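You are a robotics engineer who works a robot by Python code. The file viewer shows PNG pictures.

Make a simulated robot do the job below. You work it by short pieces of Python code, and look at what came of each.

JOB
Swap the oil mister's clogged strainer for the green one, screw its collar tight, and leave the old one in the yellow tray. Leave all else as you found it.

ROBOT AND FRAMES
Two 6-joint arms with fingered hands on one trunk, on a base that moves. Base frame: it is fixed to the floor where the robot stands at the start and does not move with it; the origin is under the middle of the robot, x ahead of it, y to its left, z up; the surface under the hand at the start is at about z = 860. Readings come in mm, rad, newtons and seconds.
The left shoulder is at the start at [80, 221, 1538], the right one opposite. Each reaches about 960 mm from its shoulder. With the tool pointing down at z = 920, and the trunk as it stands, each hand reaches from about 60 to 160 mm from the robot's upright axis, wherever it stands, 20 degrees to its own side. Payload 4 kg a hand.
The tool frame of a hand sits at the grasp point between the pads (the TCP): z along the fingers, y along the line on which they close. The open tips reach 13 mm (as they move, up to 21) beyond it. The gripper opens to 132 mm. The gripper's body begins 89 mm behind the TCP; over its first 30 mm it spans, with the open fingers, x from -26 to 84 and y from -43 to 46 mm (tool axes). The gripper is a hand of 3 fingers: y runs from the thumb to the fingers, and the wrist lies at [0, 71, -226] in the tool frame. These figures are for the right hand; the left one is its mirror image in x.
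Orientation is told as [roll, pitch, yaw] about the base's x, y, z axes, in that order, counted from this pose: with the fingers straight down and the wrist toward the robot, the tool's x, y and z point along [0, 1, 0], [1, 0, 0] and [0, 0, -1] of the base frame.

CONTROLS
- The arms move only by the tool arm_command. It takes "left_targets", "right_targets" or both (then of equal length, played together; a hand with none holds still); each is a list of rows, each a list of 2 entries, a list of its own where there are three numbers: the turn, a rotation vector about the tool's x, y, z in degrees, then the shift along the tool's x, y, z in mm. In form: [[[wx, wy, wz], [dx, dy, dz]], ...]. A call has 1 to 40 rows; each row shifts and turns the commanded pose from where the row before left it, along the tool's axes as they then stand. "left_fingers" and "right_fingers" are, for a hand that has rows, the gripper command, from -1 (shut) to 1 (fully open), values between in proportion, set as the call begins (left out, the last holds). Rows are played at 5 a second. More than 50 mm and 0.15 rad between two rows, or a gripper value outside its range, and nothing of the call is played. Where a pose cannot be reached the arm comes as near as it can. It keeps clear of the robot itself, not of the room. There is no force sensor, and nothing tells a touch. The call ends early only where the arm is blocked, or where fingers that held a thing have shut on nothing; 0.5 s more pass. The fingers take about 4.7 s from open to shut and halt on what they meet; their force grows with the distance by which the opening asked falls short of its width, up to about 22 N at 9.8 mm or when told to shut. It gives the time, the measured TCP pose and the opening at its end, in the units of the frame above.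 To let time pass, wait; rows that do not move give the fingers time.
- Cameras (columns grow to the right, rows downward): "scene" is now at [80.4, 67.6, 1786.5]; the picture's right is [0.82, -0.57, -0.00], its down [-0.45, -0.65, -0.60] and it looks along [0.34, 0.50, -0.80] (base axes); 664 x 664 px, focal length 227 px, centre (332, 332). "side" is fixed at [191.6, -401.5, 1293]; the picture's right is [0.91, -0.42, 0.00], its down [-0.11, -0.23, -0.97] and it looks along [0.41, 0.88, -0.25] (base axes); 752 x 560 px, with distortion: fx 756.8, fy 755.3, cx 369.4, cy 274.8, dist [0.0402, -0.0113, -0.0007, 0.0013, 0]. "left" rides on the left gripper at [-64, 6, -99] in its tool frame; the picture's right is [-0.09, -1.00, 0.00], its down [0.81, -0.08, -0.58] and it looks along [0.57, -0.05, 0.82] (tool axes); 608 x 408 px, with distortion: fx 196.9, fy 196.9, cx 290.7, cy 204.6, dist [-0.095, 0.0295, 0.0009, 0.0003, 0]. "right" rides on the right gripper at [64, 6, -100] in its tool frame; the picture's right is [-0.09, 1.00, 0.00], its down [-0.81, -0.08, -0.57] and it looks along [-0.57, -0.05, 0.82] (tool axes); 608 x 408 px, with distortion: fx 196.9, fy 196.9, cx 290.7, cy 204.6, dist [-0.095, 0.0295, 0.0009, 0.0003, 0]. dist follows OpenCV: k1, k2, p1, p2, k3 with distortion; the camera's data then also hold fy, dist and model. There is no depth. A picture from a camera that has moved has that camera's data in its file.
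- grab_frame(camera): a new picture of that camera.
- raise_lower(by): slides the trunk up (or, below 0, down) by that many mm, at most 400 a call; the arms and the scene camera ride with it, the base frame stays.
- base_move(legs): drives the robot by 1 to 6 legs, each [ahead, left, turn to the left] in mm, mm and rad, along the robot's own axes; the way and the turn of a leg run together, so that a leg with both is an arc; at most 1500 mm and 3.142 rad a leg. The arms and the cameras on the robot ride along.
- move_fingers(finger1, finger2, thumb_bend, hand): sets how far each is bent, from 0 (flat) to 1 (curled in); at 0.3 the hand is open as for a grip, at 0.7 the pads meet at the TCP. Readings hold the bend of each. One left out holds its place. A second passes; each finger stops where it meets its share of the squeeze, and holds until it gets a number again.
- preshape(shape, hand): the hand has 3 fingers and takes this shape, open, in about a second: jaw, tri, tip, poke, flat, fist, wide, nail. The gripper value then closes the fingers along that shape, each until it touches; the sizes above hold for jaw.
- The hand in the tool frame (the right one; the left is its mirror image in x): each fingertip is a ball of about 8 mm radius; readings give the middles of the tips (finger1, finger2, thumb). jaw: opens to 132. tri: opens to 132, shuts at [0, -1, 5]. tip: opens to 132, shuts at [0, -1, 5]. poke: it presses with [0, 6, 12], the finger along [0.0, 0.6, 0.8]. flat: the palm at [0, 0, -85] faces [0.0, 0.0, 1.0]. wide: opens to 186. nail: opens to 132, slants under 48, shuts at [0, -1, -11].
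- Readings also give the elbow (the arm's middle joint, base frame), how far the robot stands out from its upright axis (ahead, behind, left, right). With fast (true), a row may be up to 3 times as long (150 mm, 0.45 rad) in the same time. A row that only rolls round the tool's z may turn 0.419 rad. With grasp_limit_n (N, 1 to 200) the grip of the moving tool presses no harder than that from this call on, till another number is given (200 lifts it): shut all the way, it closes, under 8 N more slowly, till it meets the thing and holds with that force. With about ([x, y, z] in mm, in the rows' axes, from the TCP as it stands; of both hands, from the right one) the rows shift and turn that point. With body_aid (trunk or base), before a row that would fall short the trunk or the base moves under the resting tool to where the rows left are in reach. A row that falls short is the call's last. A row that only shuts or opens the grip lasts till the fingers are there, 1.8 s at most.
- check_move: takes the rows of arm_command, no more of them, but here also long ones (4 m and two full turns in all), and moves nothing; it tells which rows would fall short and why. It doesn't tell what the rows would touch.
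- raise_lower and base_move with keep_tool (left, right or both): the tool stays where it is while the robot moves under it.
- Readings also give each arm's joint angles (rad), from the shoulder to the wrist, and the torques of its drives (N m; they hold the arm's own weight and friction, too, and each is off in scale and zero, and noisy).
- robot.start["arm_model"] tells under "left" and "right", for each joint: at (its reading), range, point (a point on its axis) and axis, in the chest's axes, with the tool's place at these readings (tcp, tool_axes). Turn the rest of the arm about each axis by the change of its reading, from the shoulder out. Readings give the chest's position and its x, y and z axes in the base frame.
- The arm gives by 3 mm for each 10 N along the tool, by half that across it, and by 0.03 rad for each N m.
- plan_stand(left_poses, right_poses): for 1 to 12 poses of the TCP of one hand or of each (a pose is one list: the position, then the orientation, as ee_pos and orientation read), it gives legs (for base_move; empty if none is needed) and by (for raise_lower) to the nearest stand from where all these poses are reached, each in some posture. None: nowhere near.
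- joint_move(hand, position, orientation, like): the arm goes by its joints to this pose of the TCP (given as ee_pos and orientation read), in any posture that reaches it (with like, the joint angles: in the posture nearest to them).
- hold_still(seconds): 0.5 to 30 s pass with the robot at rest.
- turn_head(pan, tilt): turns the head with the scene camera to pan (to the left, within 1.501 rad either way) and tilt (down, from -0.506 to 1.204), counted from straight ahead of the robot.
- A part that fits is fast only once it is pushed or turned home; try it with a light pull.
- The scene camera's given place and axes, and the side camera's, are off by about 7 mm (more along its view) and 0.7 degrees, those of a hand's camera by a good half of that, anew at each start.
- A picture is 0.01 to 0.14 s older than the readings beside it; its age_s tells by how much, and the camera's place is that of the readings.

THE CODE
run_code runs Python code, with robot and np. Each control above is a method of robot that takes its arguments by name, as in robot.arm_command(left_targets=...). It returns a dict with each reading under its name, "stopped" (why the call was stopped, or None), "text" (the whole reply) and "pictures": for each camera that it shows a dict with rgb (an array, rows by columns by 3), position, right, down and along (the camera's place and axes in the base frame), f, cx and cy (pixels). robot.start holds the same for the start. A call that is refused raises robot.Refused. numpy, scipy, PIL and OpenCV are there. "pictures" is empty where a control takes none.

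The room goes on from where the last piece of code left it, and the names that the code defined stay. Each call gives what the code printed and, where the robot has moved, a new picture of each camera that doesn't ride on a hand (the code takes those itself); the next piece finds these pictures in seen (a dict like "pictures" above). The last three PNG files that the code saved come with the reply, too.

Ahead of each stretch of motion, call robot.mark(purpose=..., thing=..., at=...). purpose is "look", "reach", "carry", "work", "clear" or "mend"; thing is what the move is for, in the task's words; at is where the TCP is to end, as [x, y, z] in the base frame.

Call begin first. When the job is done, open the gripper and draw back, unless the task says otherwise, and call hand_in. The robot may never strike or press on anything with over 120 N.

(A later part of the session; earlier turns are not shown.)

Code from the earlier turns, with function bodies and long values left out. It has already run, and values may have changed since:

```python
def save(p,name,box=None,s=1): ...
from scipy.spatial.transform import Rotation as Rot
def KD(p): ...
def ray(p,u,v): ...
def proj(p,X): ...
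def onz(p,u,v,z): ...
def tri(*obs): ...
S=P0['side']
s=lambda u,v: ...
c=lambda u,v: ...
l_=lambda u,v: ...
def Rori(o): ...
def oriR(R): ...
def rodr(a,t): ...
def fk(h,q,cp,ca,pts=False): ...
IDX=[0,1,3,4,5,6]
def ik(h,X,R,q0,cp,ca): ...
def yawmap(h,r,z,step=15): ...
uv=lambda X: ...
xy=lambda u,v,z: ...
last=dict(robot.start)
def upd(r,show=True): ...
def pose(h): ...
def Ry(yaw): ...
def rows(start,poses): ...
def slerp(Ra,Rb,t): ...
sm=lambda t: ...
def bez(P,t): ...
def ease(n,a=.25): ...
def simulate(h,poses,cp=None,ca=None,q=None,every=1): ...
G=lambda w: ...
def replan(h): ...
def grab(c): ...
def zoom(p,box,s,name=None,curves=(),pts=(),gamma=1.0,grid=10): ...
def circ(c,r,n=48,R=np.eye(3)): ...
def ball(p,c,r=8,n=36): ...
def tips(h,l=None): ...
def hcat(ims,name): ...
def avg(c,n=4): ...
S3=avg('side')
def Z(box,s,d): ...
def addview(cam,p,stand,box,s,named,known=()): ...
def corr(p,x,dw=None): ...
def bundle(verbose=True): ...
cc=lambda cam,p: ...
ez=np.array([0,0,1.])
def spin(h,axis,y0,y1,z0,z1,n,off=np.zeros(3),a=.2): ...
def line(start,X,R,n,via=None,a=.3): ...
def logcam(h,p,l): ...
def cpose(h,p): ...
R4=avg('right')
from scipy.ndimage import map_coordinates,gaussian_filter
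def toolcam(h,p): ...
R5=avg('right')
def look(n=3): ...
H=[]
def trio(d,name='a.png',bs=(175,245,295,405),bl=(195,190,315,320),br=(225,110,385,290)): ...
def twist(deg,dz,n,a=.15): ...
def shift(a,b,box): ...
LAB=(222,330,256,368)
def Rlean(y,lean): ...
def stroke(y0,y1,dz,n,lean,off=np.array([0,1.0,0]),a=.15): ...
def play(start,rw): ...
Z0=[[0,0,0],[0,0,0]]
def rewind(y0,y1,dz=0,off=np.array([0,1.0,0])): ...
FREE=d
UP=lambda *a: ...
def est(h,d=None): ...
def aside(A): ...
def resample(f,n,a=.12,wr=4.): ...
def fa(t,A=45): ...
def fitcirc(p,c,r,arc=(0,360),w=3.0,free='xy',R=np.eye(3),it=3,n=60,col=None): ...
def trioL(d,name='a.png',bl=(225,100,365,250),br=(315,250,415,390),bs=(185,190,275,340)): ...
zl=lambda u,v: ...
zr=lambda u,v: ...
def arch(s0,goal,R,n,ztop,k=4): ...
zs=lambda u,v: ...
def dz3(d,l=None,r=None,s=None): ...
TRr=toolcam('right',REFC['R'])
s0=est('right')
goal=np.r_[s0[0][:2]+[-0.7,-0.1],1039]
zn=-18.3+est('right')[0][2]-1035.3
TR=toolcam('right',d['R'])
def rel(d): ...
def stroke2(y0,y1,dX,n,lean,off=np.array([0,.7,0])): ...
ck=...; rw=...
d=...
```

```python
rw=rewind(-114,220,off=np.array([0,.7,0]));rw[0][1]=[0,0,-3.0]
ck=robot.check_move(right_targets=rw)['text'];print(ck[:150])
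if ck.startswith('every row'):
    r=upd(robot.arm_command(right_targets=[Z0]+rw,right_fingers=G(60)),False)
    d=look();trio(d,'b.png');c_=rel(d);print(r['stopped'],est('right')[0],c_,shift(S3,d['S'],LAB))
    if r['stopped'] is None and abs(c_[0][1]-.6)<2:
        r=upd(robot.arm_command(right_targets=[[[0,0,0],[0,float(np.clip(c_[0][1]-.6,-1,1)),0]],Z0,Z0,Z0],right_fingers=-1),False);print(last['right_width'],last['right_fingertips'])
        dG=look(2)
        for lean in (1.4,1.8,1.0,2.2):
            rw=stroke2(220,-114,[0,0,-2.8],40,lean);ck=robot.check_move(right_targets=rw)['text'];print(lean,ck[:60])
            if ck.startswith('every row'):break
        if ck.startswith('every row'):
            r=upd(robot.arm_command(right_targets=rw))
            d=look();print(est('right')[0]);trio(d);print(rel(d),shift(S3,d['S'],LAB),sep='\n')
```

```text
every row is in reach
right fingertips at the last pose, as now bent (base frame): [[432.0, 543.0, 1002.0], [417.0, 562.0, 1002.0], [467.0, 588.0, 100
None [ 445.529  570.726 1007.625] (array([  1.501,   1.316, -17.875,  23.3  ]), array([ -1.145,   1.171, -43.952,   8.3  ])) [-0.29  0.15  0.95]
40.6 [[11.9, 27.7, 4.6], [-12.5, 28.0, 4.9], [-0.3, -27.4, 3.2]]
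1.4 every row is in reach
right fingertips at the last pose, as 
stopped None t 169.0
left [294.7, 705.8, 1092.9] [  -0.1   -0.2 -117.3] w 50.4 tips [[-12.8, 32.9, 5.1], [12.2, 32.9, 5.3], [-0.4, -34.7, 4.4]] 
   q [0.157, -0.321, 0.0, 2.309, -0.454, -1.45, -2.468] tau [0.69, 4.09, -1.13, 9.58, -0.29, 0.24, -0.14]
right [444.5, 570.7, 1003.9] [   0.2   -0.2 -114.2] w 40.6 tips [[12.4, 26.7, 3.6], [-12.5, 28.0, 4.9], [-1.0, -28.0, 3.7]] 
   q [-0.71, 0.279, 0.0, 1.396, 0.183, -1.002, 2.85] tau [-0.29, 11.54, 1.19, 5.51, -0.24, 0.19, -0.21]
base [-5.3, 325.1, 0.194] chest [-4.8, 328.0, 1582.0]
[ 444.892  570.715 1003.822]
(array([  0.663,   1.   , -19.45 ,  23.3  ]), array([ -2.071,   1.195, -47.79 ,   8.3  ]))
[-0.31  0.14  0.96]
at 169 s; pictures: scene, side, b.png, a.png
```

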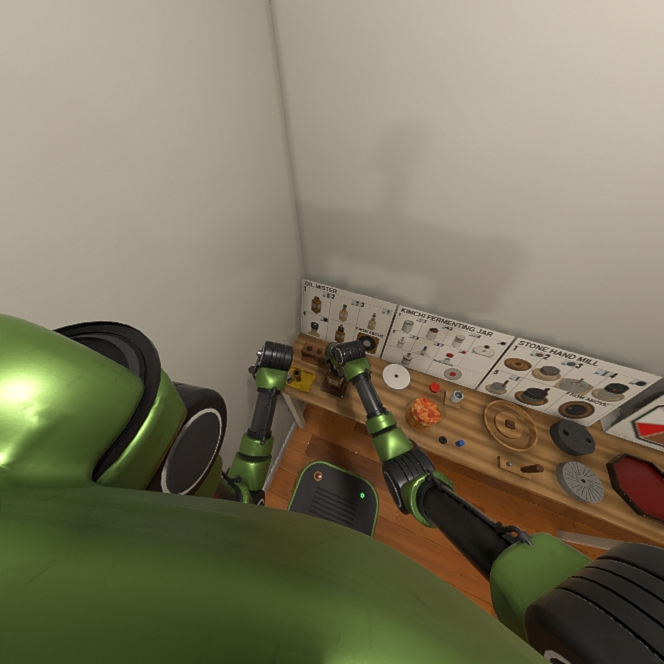

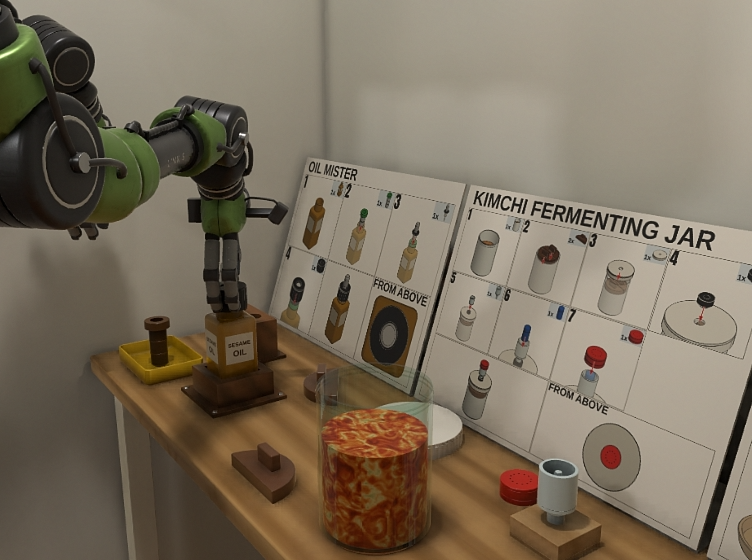

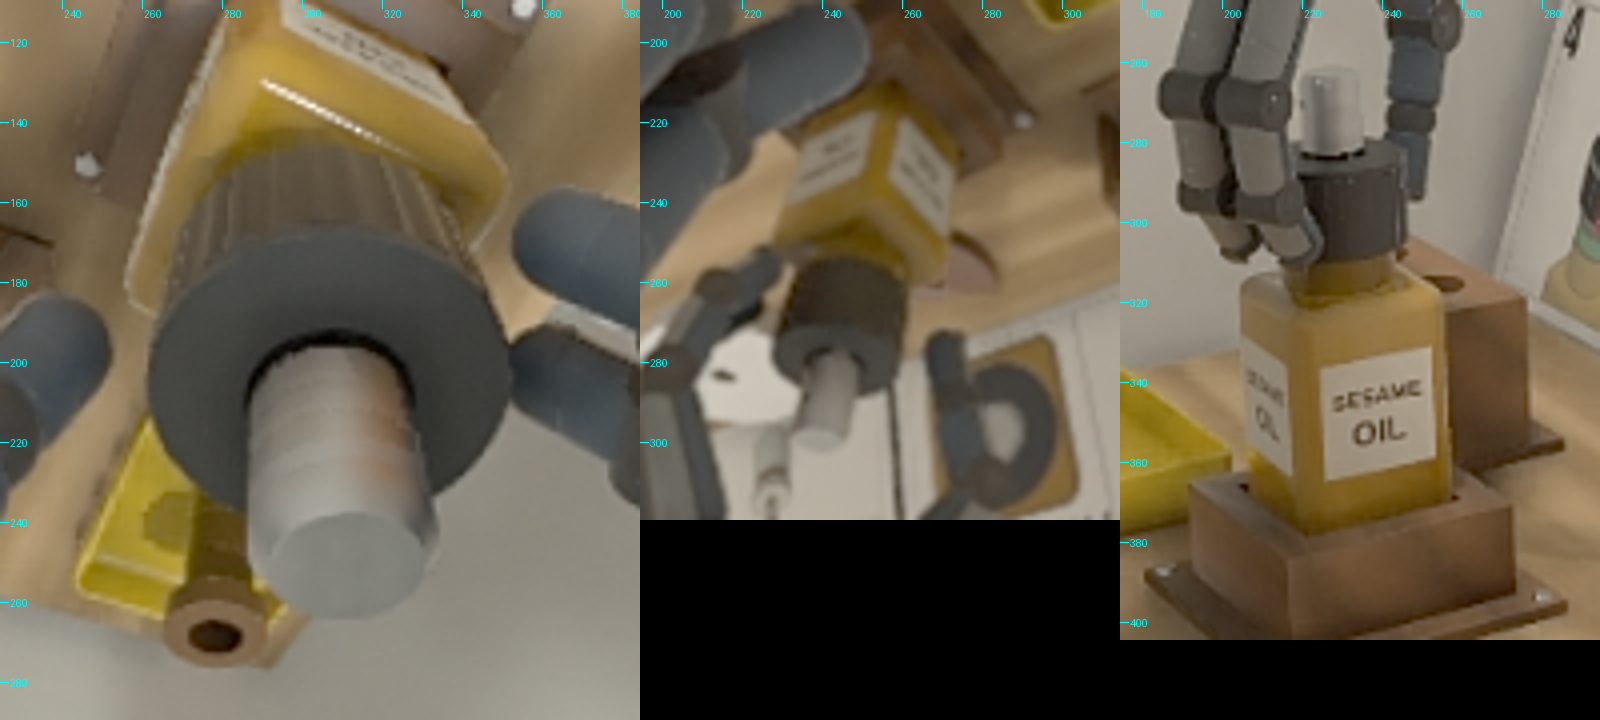

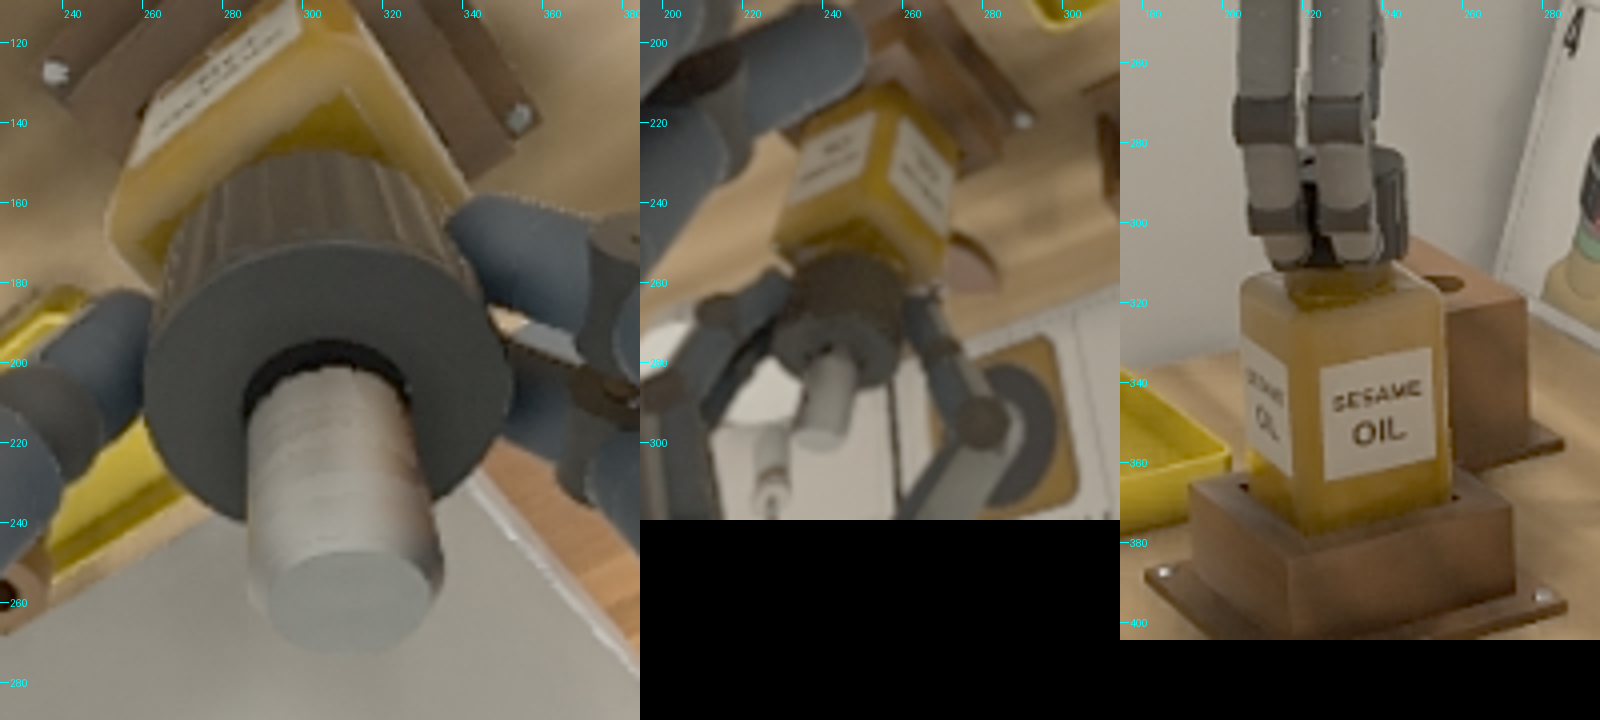

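```python
rw=[[[0,0,-7],[0,0,-2.5]]]+[[[0,0,-k],[0,0,0]] for k in (15,21,23,21,15,8)]
ck=robot.check_move(right_targets=rw)['text'];print(ck[:60])
r=upd(robot.arm_command(right_targets=[Z0]+rw,right_fingers=G(60)),False)
d=look();dOpen=d;c_=rel(d);print(r['stopped'],est('right')[0],c_,last['right_joint torques'])
r=upd(robot.arm_command(right_targets=[[[0,0,0],[float(np.clip(c_[0][0]-.5,-1,1)),float(np.clip(c_[0][1]-.8,-1.5,1.5)),0]],Z0,Z0,Z0],right_fingers=-1),False);print(last['right_width'],last['right_fingertips'],last['right_joint torques'],np.degrees(last['right_orientation']))
dG=look(3)
r=upd(robot.arm_command(right_targets=stroke(-4,-76,-.8,13,0,off=np.array([0,.7,0]),a=.3)))
d=look();print(est('right')[0],rel(d),shift(S3,d['S'],LAB))
hcat([zoom(k['R'],(240,125,370,285),5,gamma=.55,grid=20) for k in(dG,d)],'a.png')
hcat([zoom(k,(195,250,265,330),7,gamma=.6) for k in(S3,dOpen['S'],d['S'])],'b.png')
```

```text
every row is in reach
right fingertips at the last pose, as 
None [ 446.257  570.425 1003.903] (array([  0.134,  -0.448, -17.177,  23.3  ]), array([ -4.213,  -0.087, -45.69 ,   8.3  ])) [-0.12, 18.5, 1.89, 5.79, 0.49, -0.48, 0.03]
41.1 [[12.7, 26.5, 4.6], [-11.7, 28.2, 5.0], [0.4, -26.8, 3.4]] [-0.04, 18.45, 0.81, 5.47, 0.65, -0.29, -0.04] [-0.286  0.057 -4.183]
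stopped None t 176.6
left [294.8, 705.9, 1092.9] [  -0.1   -0.2 -117.2] w 50.4 tips [[-12.8, 32.9, 5.1], [12.2, 32.9, 5.3], [-0.4, -34.7, 4.4]] 
   q [0.159, -0.321, 0.0, 2.309, -0.454, -1.45, -2.468] tau [0.49, 4.01, -0.38, 9.78, -0.31, 0.27, -0.2]
right [444.0, 569.7, 1003.9] [ -0.1  -0.6 -75.8] w 40.7 tips [[12.7, 26.5, 4.6], [-11.7, 28.2, 5.0], [0.4, -26.8, 3.4]] 
   q [-0.637, 0.36, 0.0, 1.285, 0.588, -1.276, 2.084] tau [-0.41, 14.16, 1.02, 6.36, 0.49, 0.24, -0.1]
base [-5.3, 325.1, 0.194] chest [-3.5, 329.4, 1581.9]
[ 444.437  570.242 1004.541] (array([ -0.567,   1.531, -17.356,  23.3  ]), array([ -3.469,   2.671, -46.702,   8.3  ])) [-0.62  0.17  0.95]
at 177 s; pictures: scene, side, a.png, b.png
```

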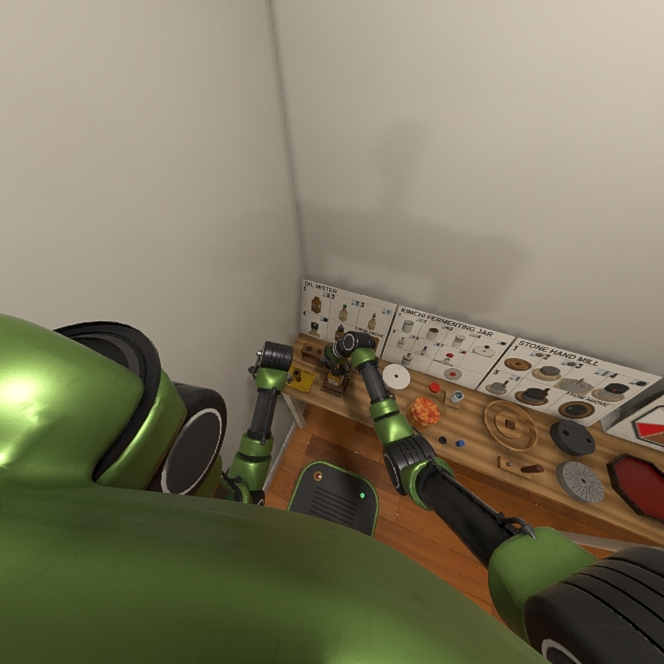

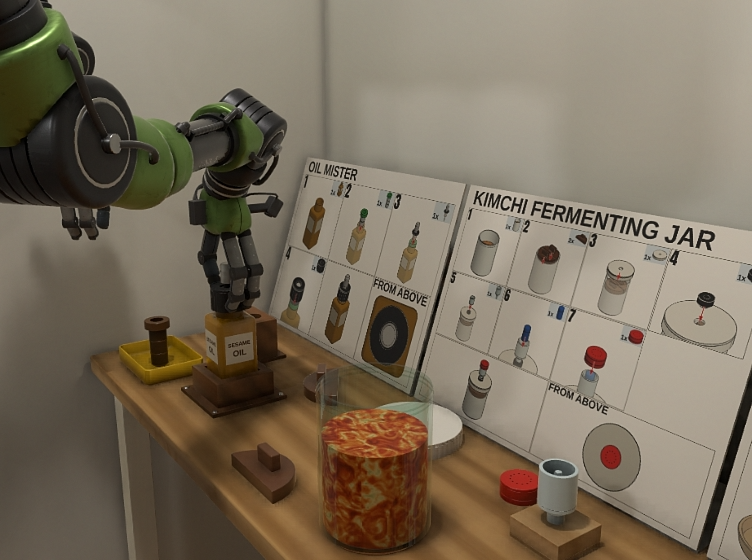

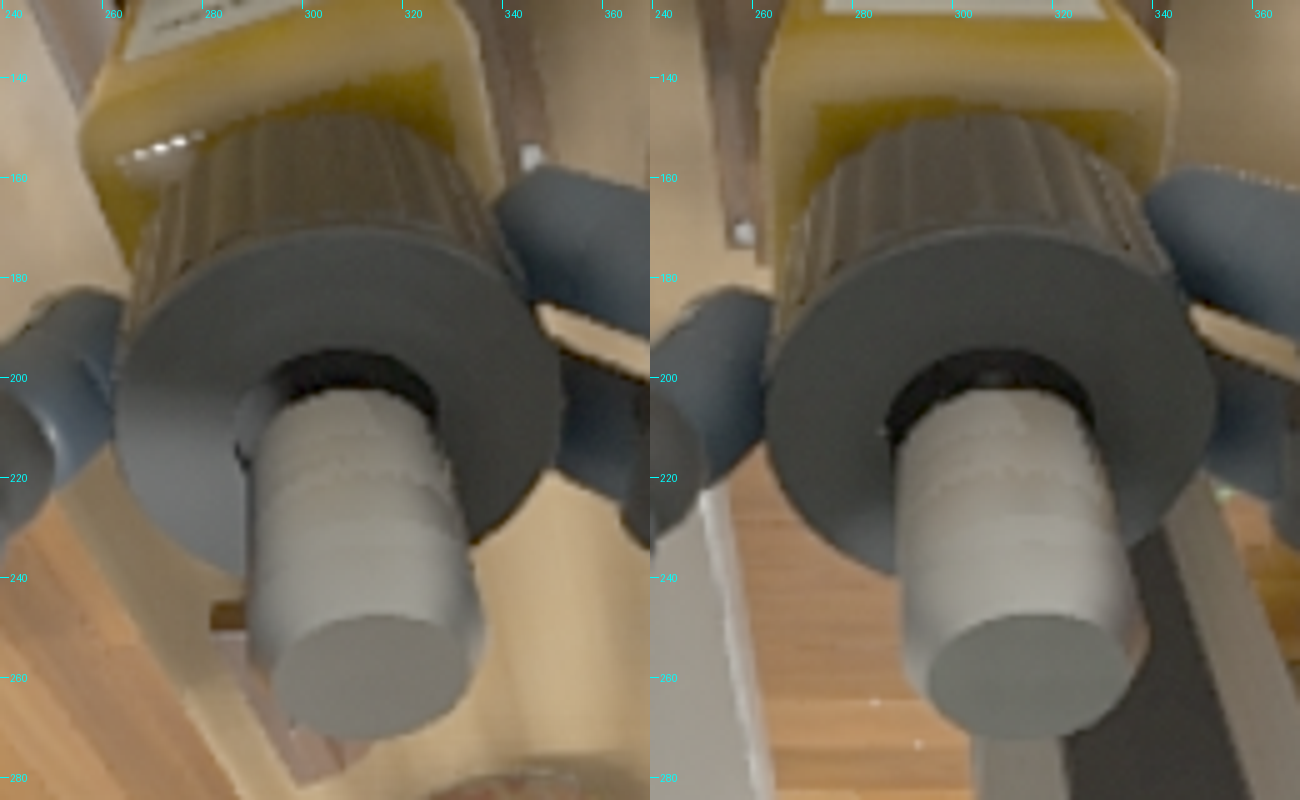

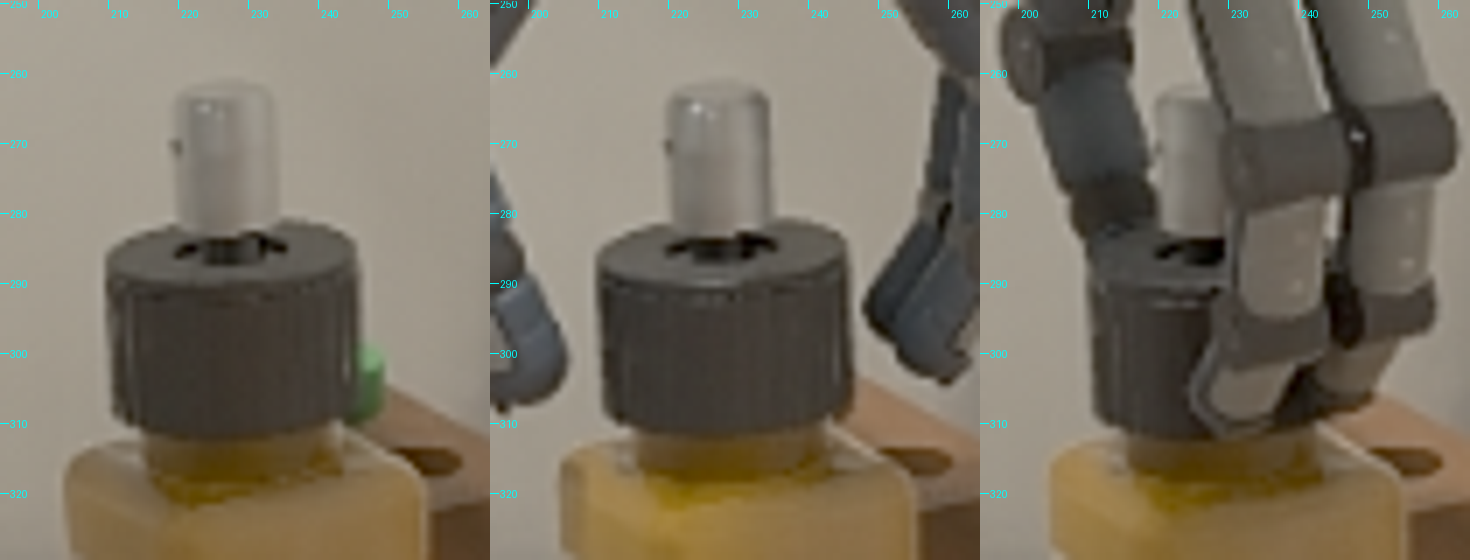

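```python
dM=d
r=upd(robot.arm_command(right_targets=stroke(-76,-114,-.3,9,0,off=np.array([0,1.0,0]),a=.3)))
d=look();print(est('right')[0],np.degrees(oriR(est('right')[1])),rel(d),shift(S3,d['S'],LAB))
hcat([zoom(k['R'],(240,125,370,285),5,gamma=.55,grid=20) for k in(dM,d)],'a.png')
```

```text
stopped None t 179.0
left [294.4, 706.2, 1092.8] [  -0.1   -0.2 -117.2] w 50.4 tips [[-12.8, 32.9, 5.1], [12.2, 32.9, 5.3], [-0.4, -34.7, 4.4]] 
   q [0.157, -0.319, 0.0, 2.307, -0.454, -1.452, -2.468] tau [0.81, 4.29, -0.6, 9.72, -0.36, 0.32, -0.16]
right [441.4, 572.1, 1004.8] [   0.3   -0.4 -113. ] w 40.9 tips [[12.7, 26.5, 4.6], [-12.5, 25.9, 3.9], [-1.0, -27.8, 3.1]] 
   q [-0.714, 0.279, 0.0, 1.398, 0.194, -1.007, 2.829] tau [3.51, 14.99, 1.14, 7.15, -1.29, 0.82, 0.11]
base [-5.4, 325.1, 0.194] chest [-5.6, 328.3, 1582.2]
[ 442.429  571.995 1004.052] [   0.302   -0.311 -112.994] (array([  3.677,   1.05 , -17.632,  23.3  ]), array([ -7.229,   0.474, -42.753,   8.3  ])) [-0.56  0.11  0.96]
at 179 s; pictures: scene, side, a.png
```

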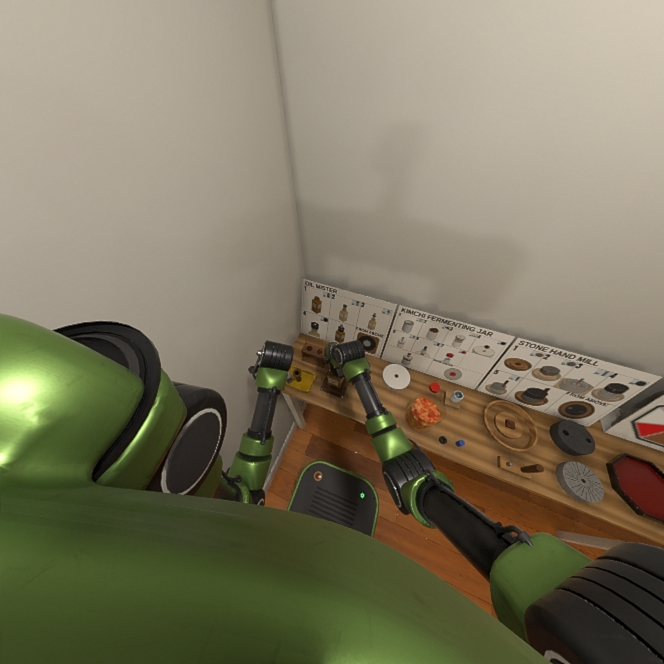

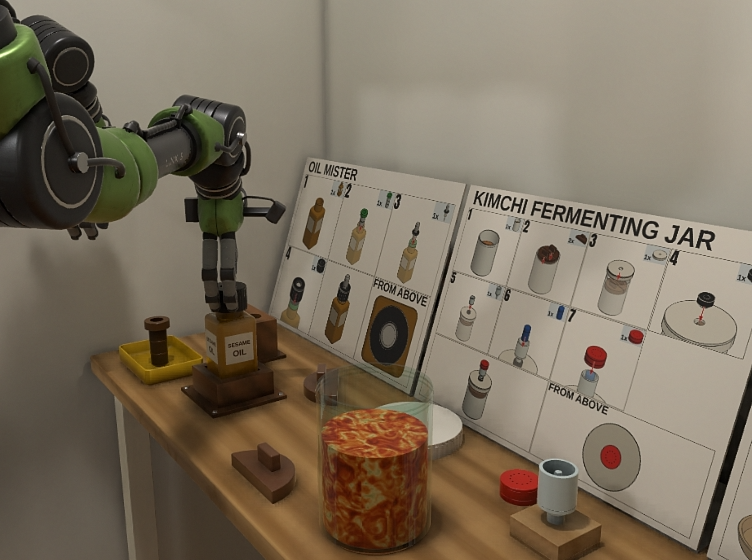

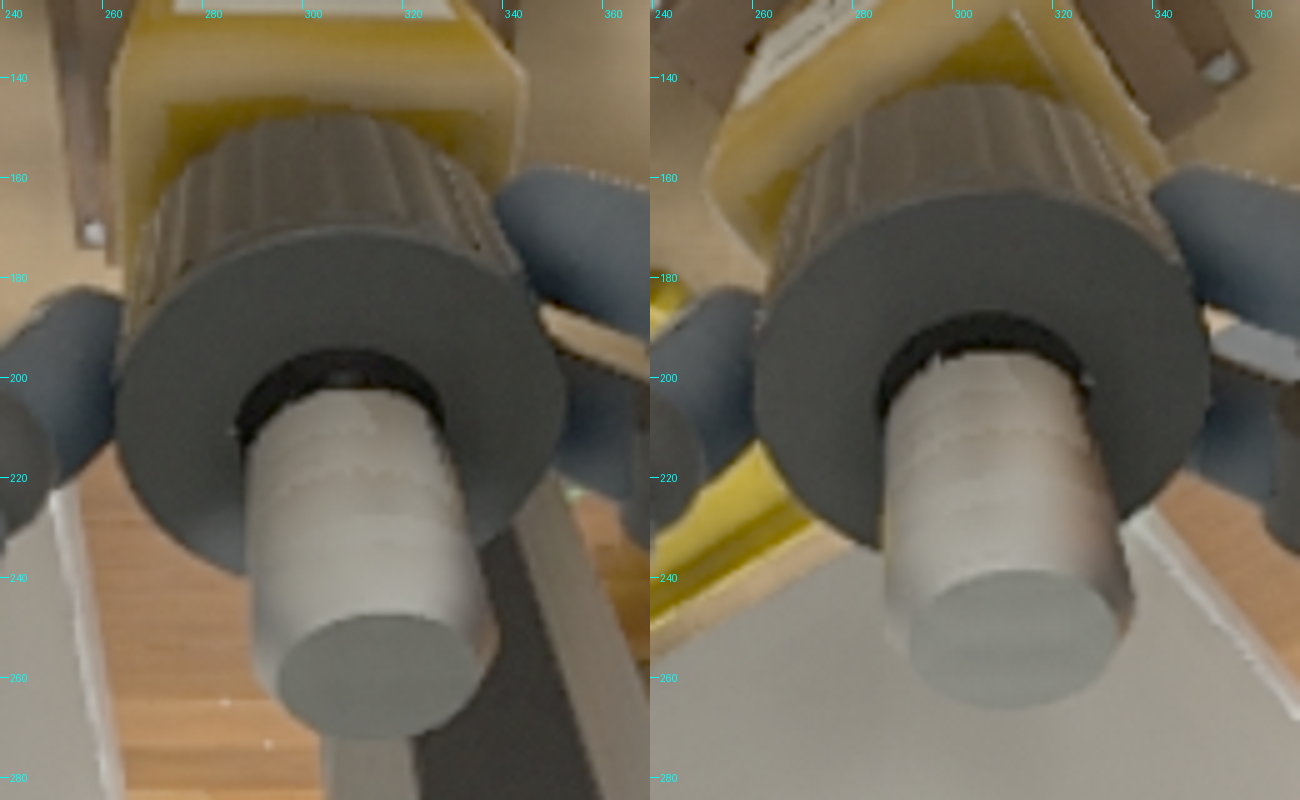

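```python
q=np.array(last['right_joint angles']);cpn=np.array(last['chest position']);can=last['chest axes']
X0_,R0_=fk('right',q,cpn,can);J=[]
cpt=np.array([3.7,1,4])
for i in IDX:
    q2=q.copy();q2[i]+=1e-4;X1,R1=fk('right',q2,cpn,can)
    J.append(np.r_[((X1+R1@cpt)-(X0_+R0_@cpt))/1000,Rot.from_matrix(R1@R0_.T).as_rotvec()]/1e-4)
base=np.mean([[-0.62,12.87,1.59,5.66,0.37,0.41,-0.11],[-0.78,12.91,1.29,6.18,0.21,0.37,0.03],[-0.5,12.53,1.39,6.51,0.22,0.41,0.07]],0)
print('wrench',np.linalg.solve(np.array(J),(np.array(last['right_joint torques'])-base)[IDX]))
def prof(p,c0):
    a=np.asarray(p['rgb'],float).mean(2)[:,c0-3:c0+4].mean(1);y=np.arange(176,206,.05);v=map_coordinates(a,[y],order=3);g=np.gradient(v)
    return y[g.argmin()].round(2),y[g.argmax()].round(2),(y[g.argmax()]-y[g.argmin()]).round(2)
for nm,p,c0 in(('start open',R4,303),('start shut',R5,305),('110deg open',H[0]['R'],306),('668',dG['R'],308),('740',dM['R'],308),('now',d['R'],306)):print(nm,prof(p,c0))
hcat([zoom(k,(265,135,345,215),8,gamma=.55) for k in(R5,d['R'])],'a.png')
```

```text
wrench [ 6.057 -1.661  2.426 -0.485  0.225 -0.913]
start open (np.float64(187.7), np.float64(196.5), np.float64(8.8))
start shut (np.float64(189.2), np.float64(196.5), np.float64(7.3))
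110deg open (np.float64(190.1), np.float64(196.5), np.float64(6.4))
668 (np.float64(194.25), np.float64(202.6), np.float64(8.35))
740 (np.float64(201.2), np.float64(202.6), np.float64(1.4))
now (np.float64(196.75), np.float64(195.4), np.float64(-1.35))
at 179 s; pictures: a.png
```

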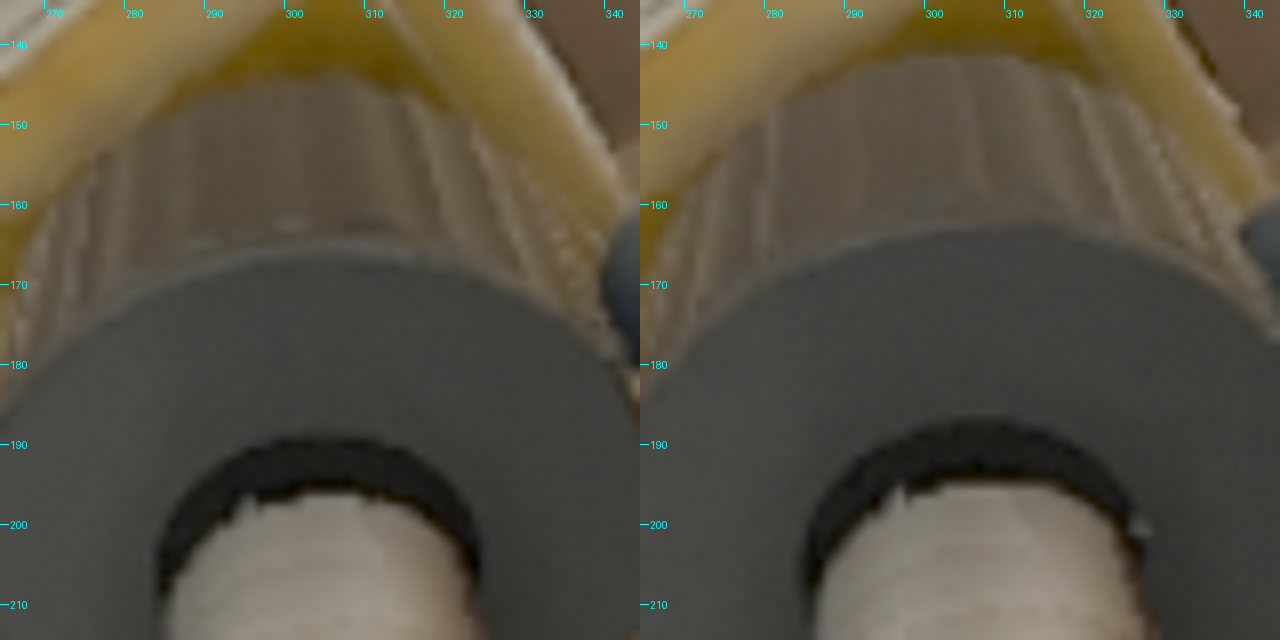

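```python
goal=np.array([410,470,1150.])
robot.mark(purpose='clear',thing="oil mister's collar",at=goal.tolist())
s0=(np.array([444.8,570,1004.]),Ry(-114))
ps=resample(lambda t:(bez([s0[0],s0[0]+ez*110,s0[0]+ez*140,goal],t),s0[1]),12,.25)
rw=rows(s0,ps);ck=robot.check_move(right_targets=rw)['text'];print(ck[:150])
if ck.startswith('every row'):
    r=upd(robot.arm_command(right_targets=[Z0]+rw,right_fingers=G(90)))
    d=look(4)
    hcat([zoom(k,(105,245,300,425),4,gamma=.7,grid=0) for k in(S,d['S'])],'a.png');save(d['L'],'l.png',s=2)
    print('collar vs start',shift(S3,d['S'],(205,276,240,316)),'nozzle',shift(S3,d['S'],(214,256,238,279)),'label',shift(S3,d['S'],LAB))
    print({n:shift(S3,d['S'],b).tolist() for n,b in dict(weight1=(228,438,300,505),weight2=(300,362,345,405),jar=(318,405,435,545),lid=(430,405,468,455),cap=(497,466,540,508),lock=(530,455,590,530)).items()})
```

```text
every row is in reach
right fingertips at the last pose, as now bent (base frame): [[408.0, 440.0, 1146.0], [387.0, 452.0, 1147.0], [420.0, 496.0, 114
stopped None t 183.1
left [294.7, 705.4, 1093.1] [  -0.1   -0.2 -117.3] w 50.4 tips [[-12.8, 32.9, 5.1], [12.2, 32.9, 5.3], [-0.4, -34.7, 4.4]] 
   q [0.159, -0.321, 0.0, 2.309, -0.454, -1.45, -2.47] tau [0.37, 4.25, -0.49, 9.24, -0.44, 0.33, -0.15]
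right [407.9, 470.2, 1150.9] [   0.3   -0.2 -114.2] w 88.3 tips [[11.3, 53.0, 6.0], [-12.1, 52.0, 5.3], [0.6, -54.1, 3.4]] 
   q [-0.627, 0.117, 0.0, 2.059, 0.204, -1.508, 2.869] tau [-0.53, 8.74, 1.08, 5.99, 0.23, 0.21, -0.04]
base [-5.3, 325.1, 0.194] chest [-3.9, 328.0, 1581.4]
collar vs start [-0.11  0.16  1.  ] nozzle [0.23 0.12 0.99] label [-0.67  0.14  0.96]
{'weight1': [-0.06, 0.08, 0.9], 'weight2': [-0.1, -0.04, 0.93], 'jar': [0.02, 0.0, 1.0], 'lid': [0.02, -0.08, 1.0], 'cap': [-0.01, 0.0, 1.0], 'lock': [0.0, -0.01, 1.0]}
at 183 s; pictures: scene, side, a.png, l.png
```

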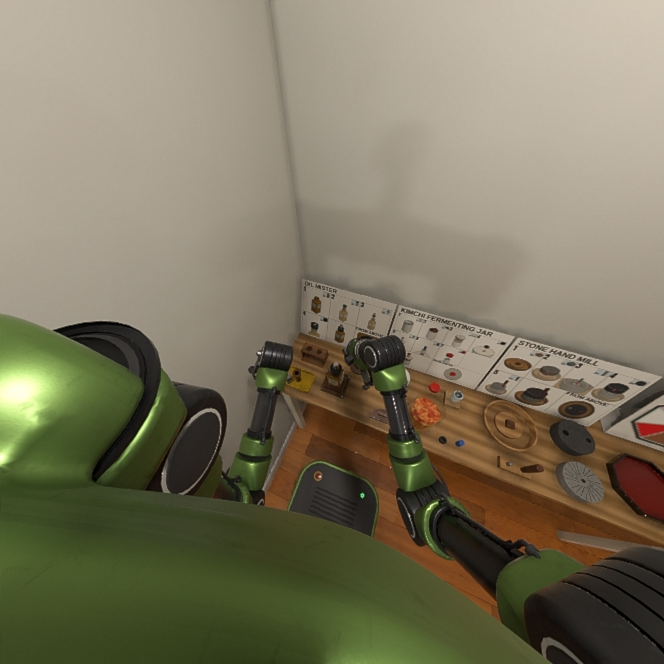

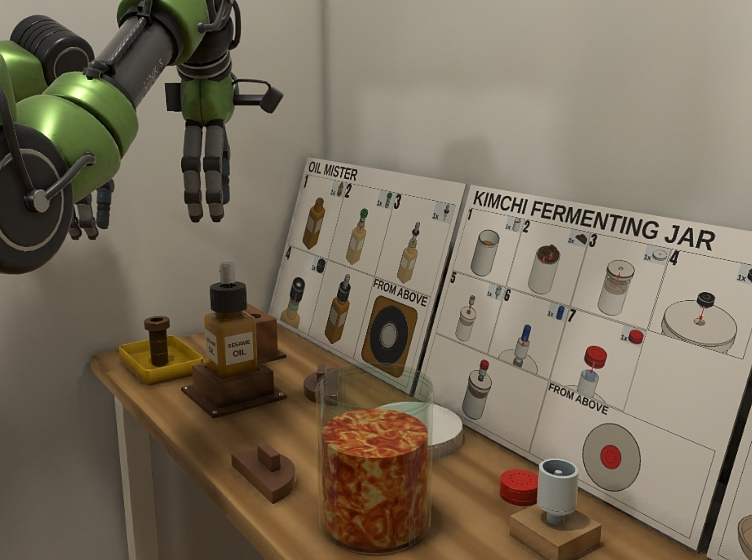

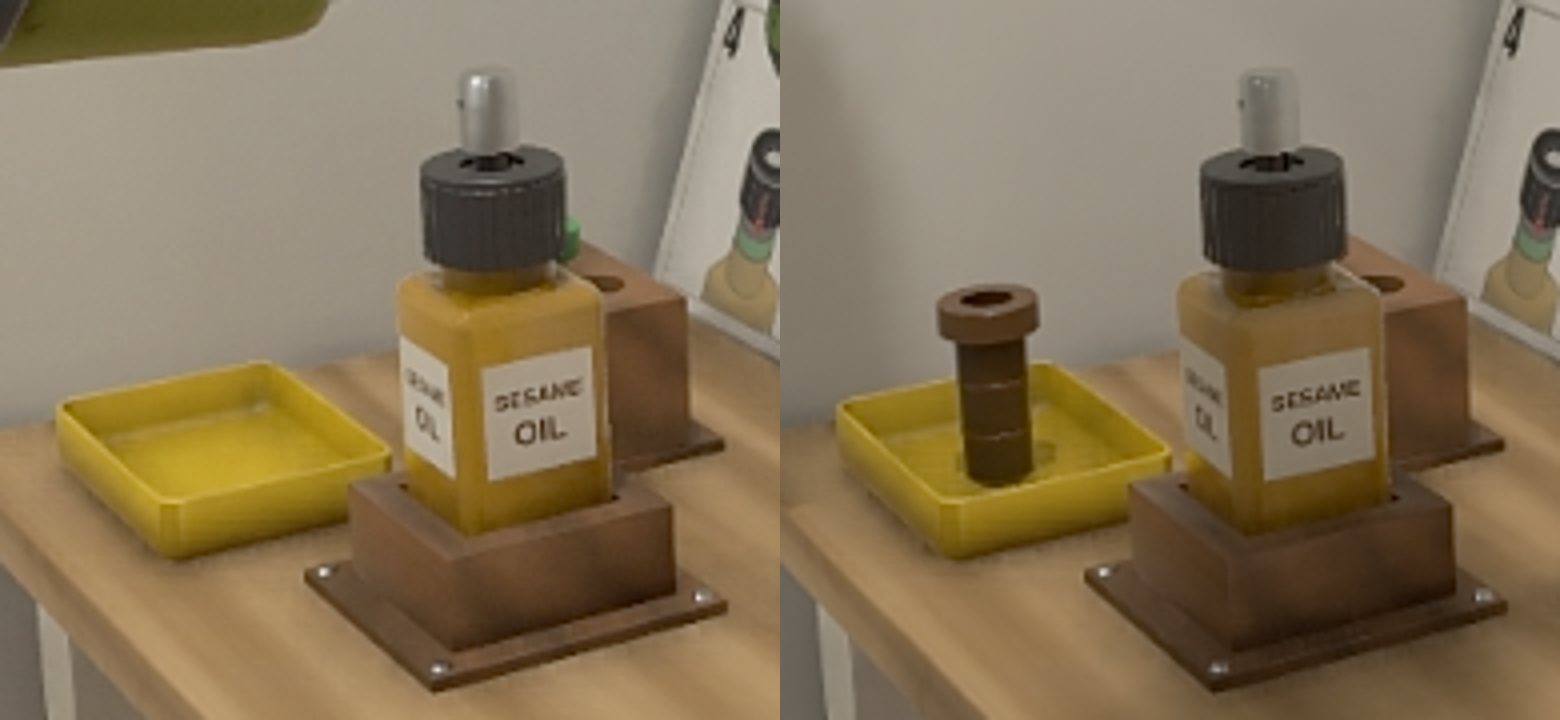

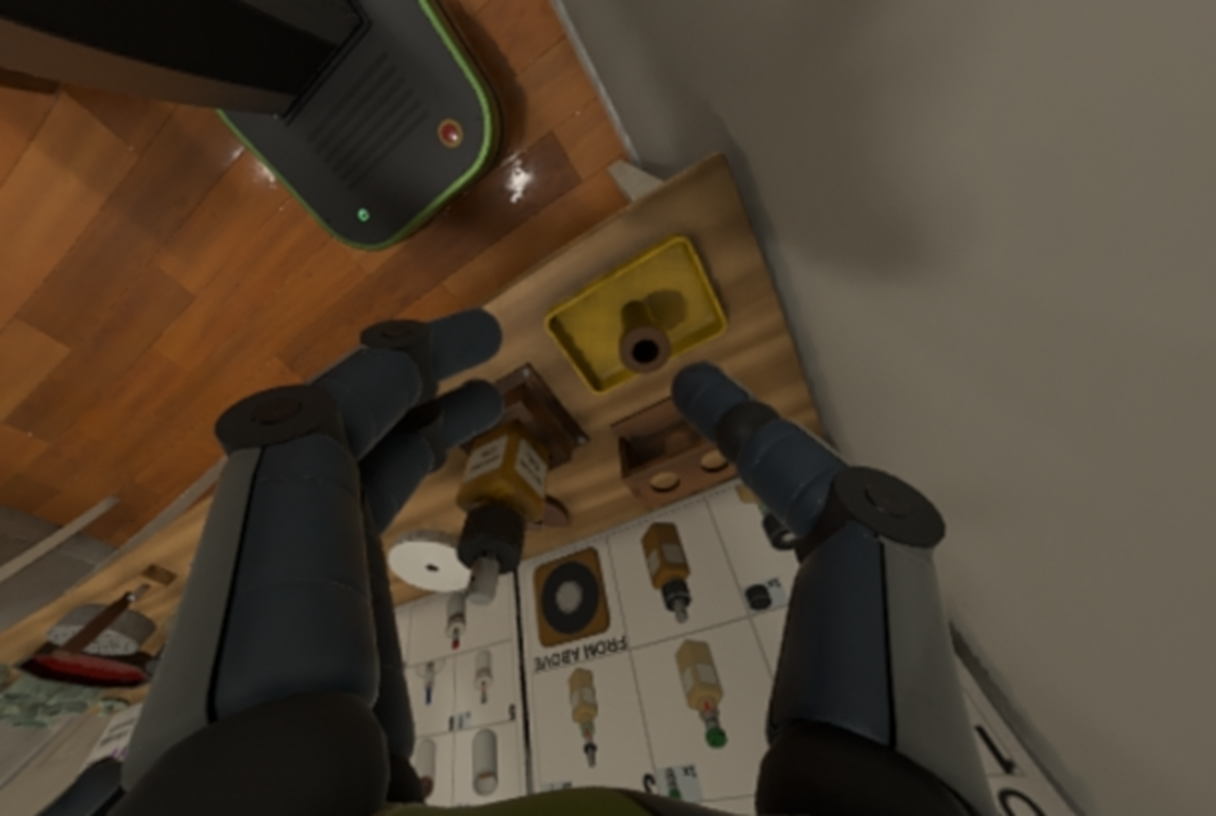

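Request:
hand_in()

```text
Handed in.
```

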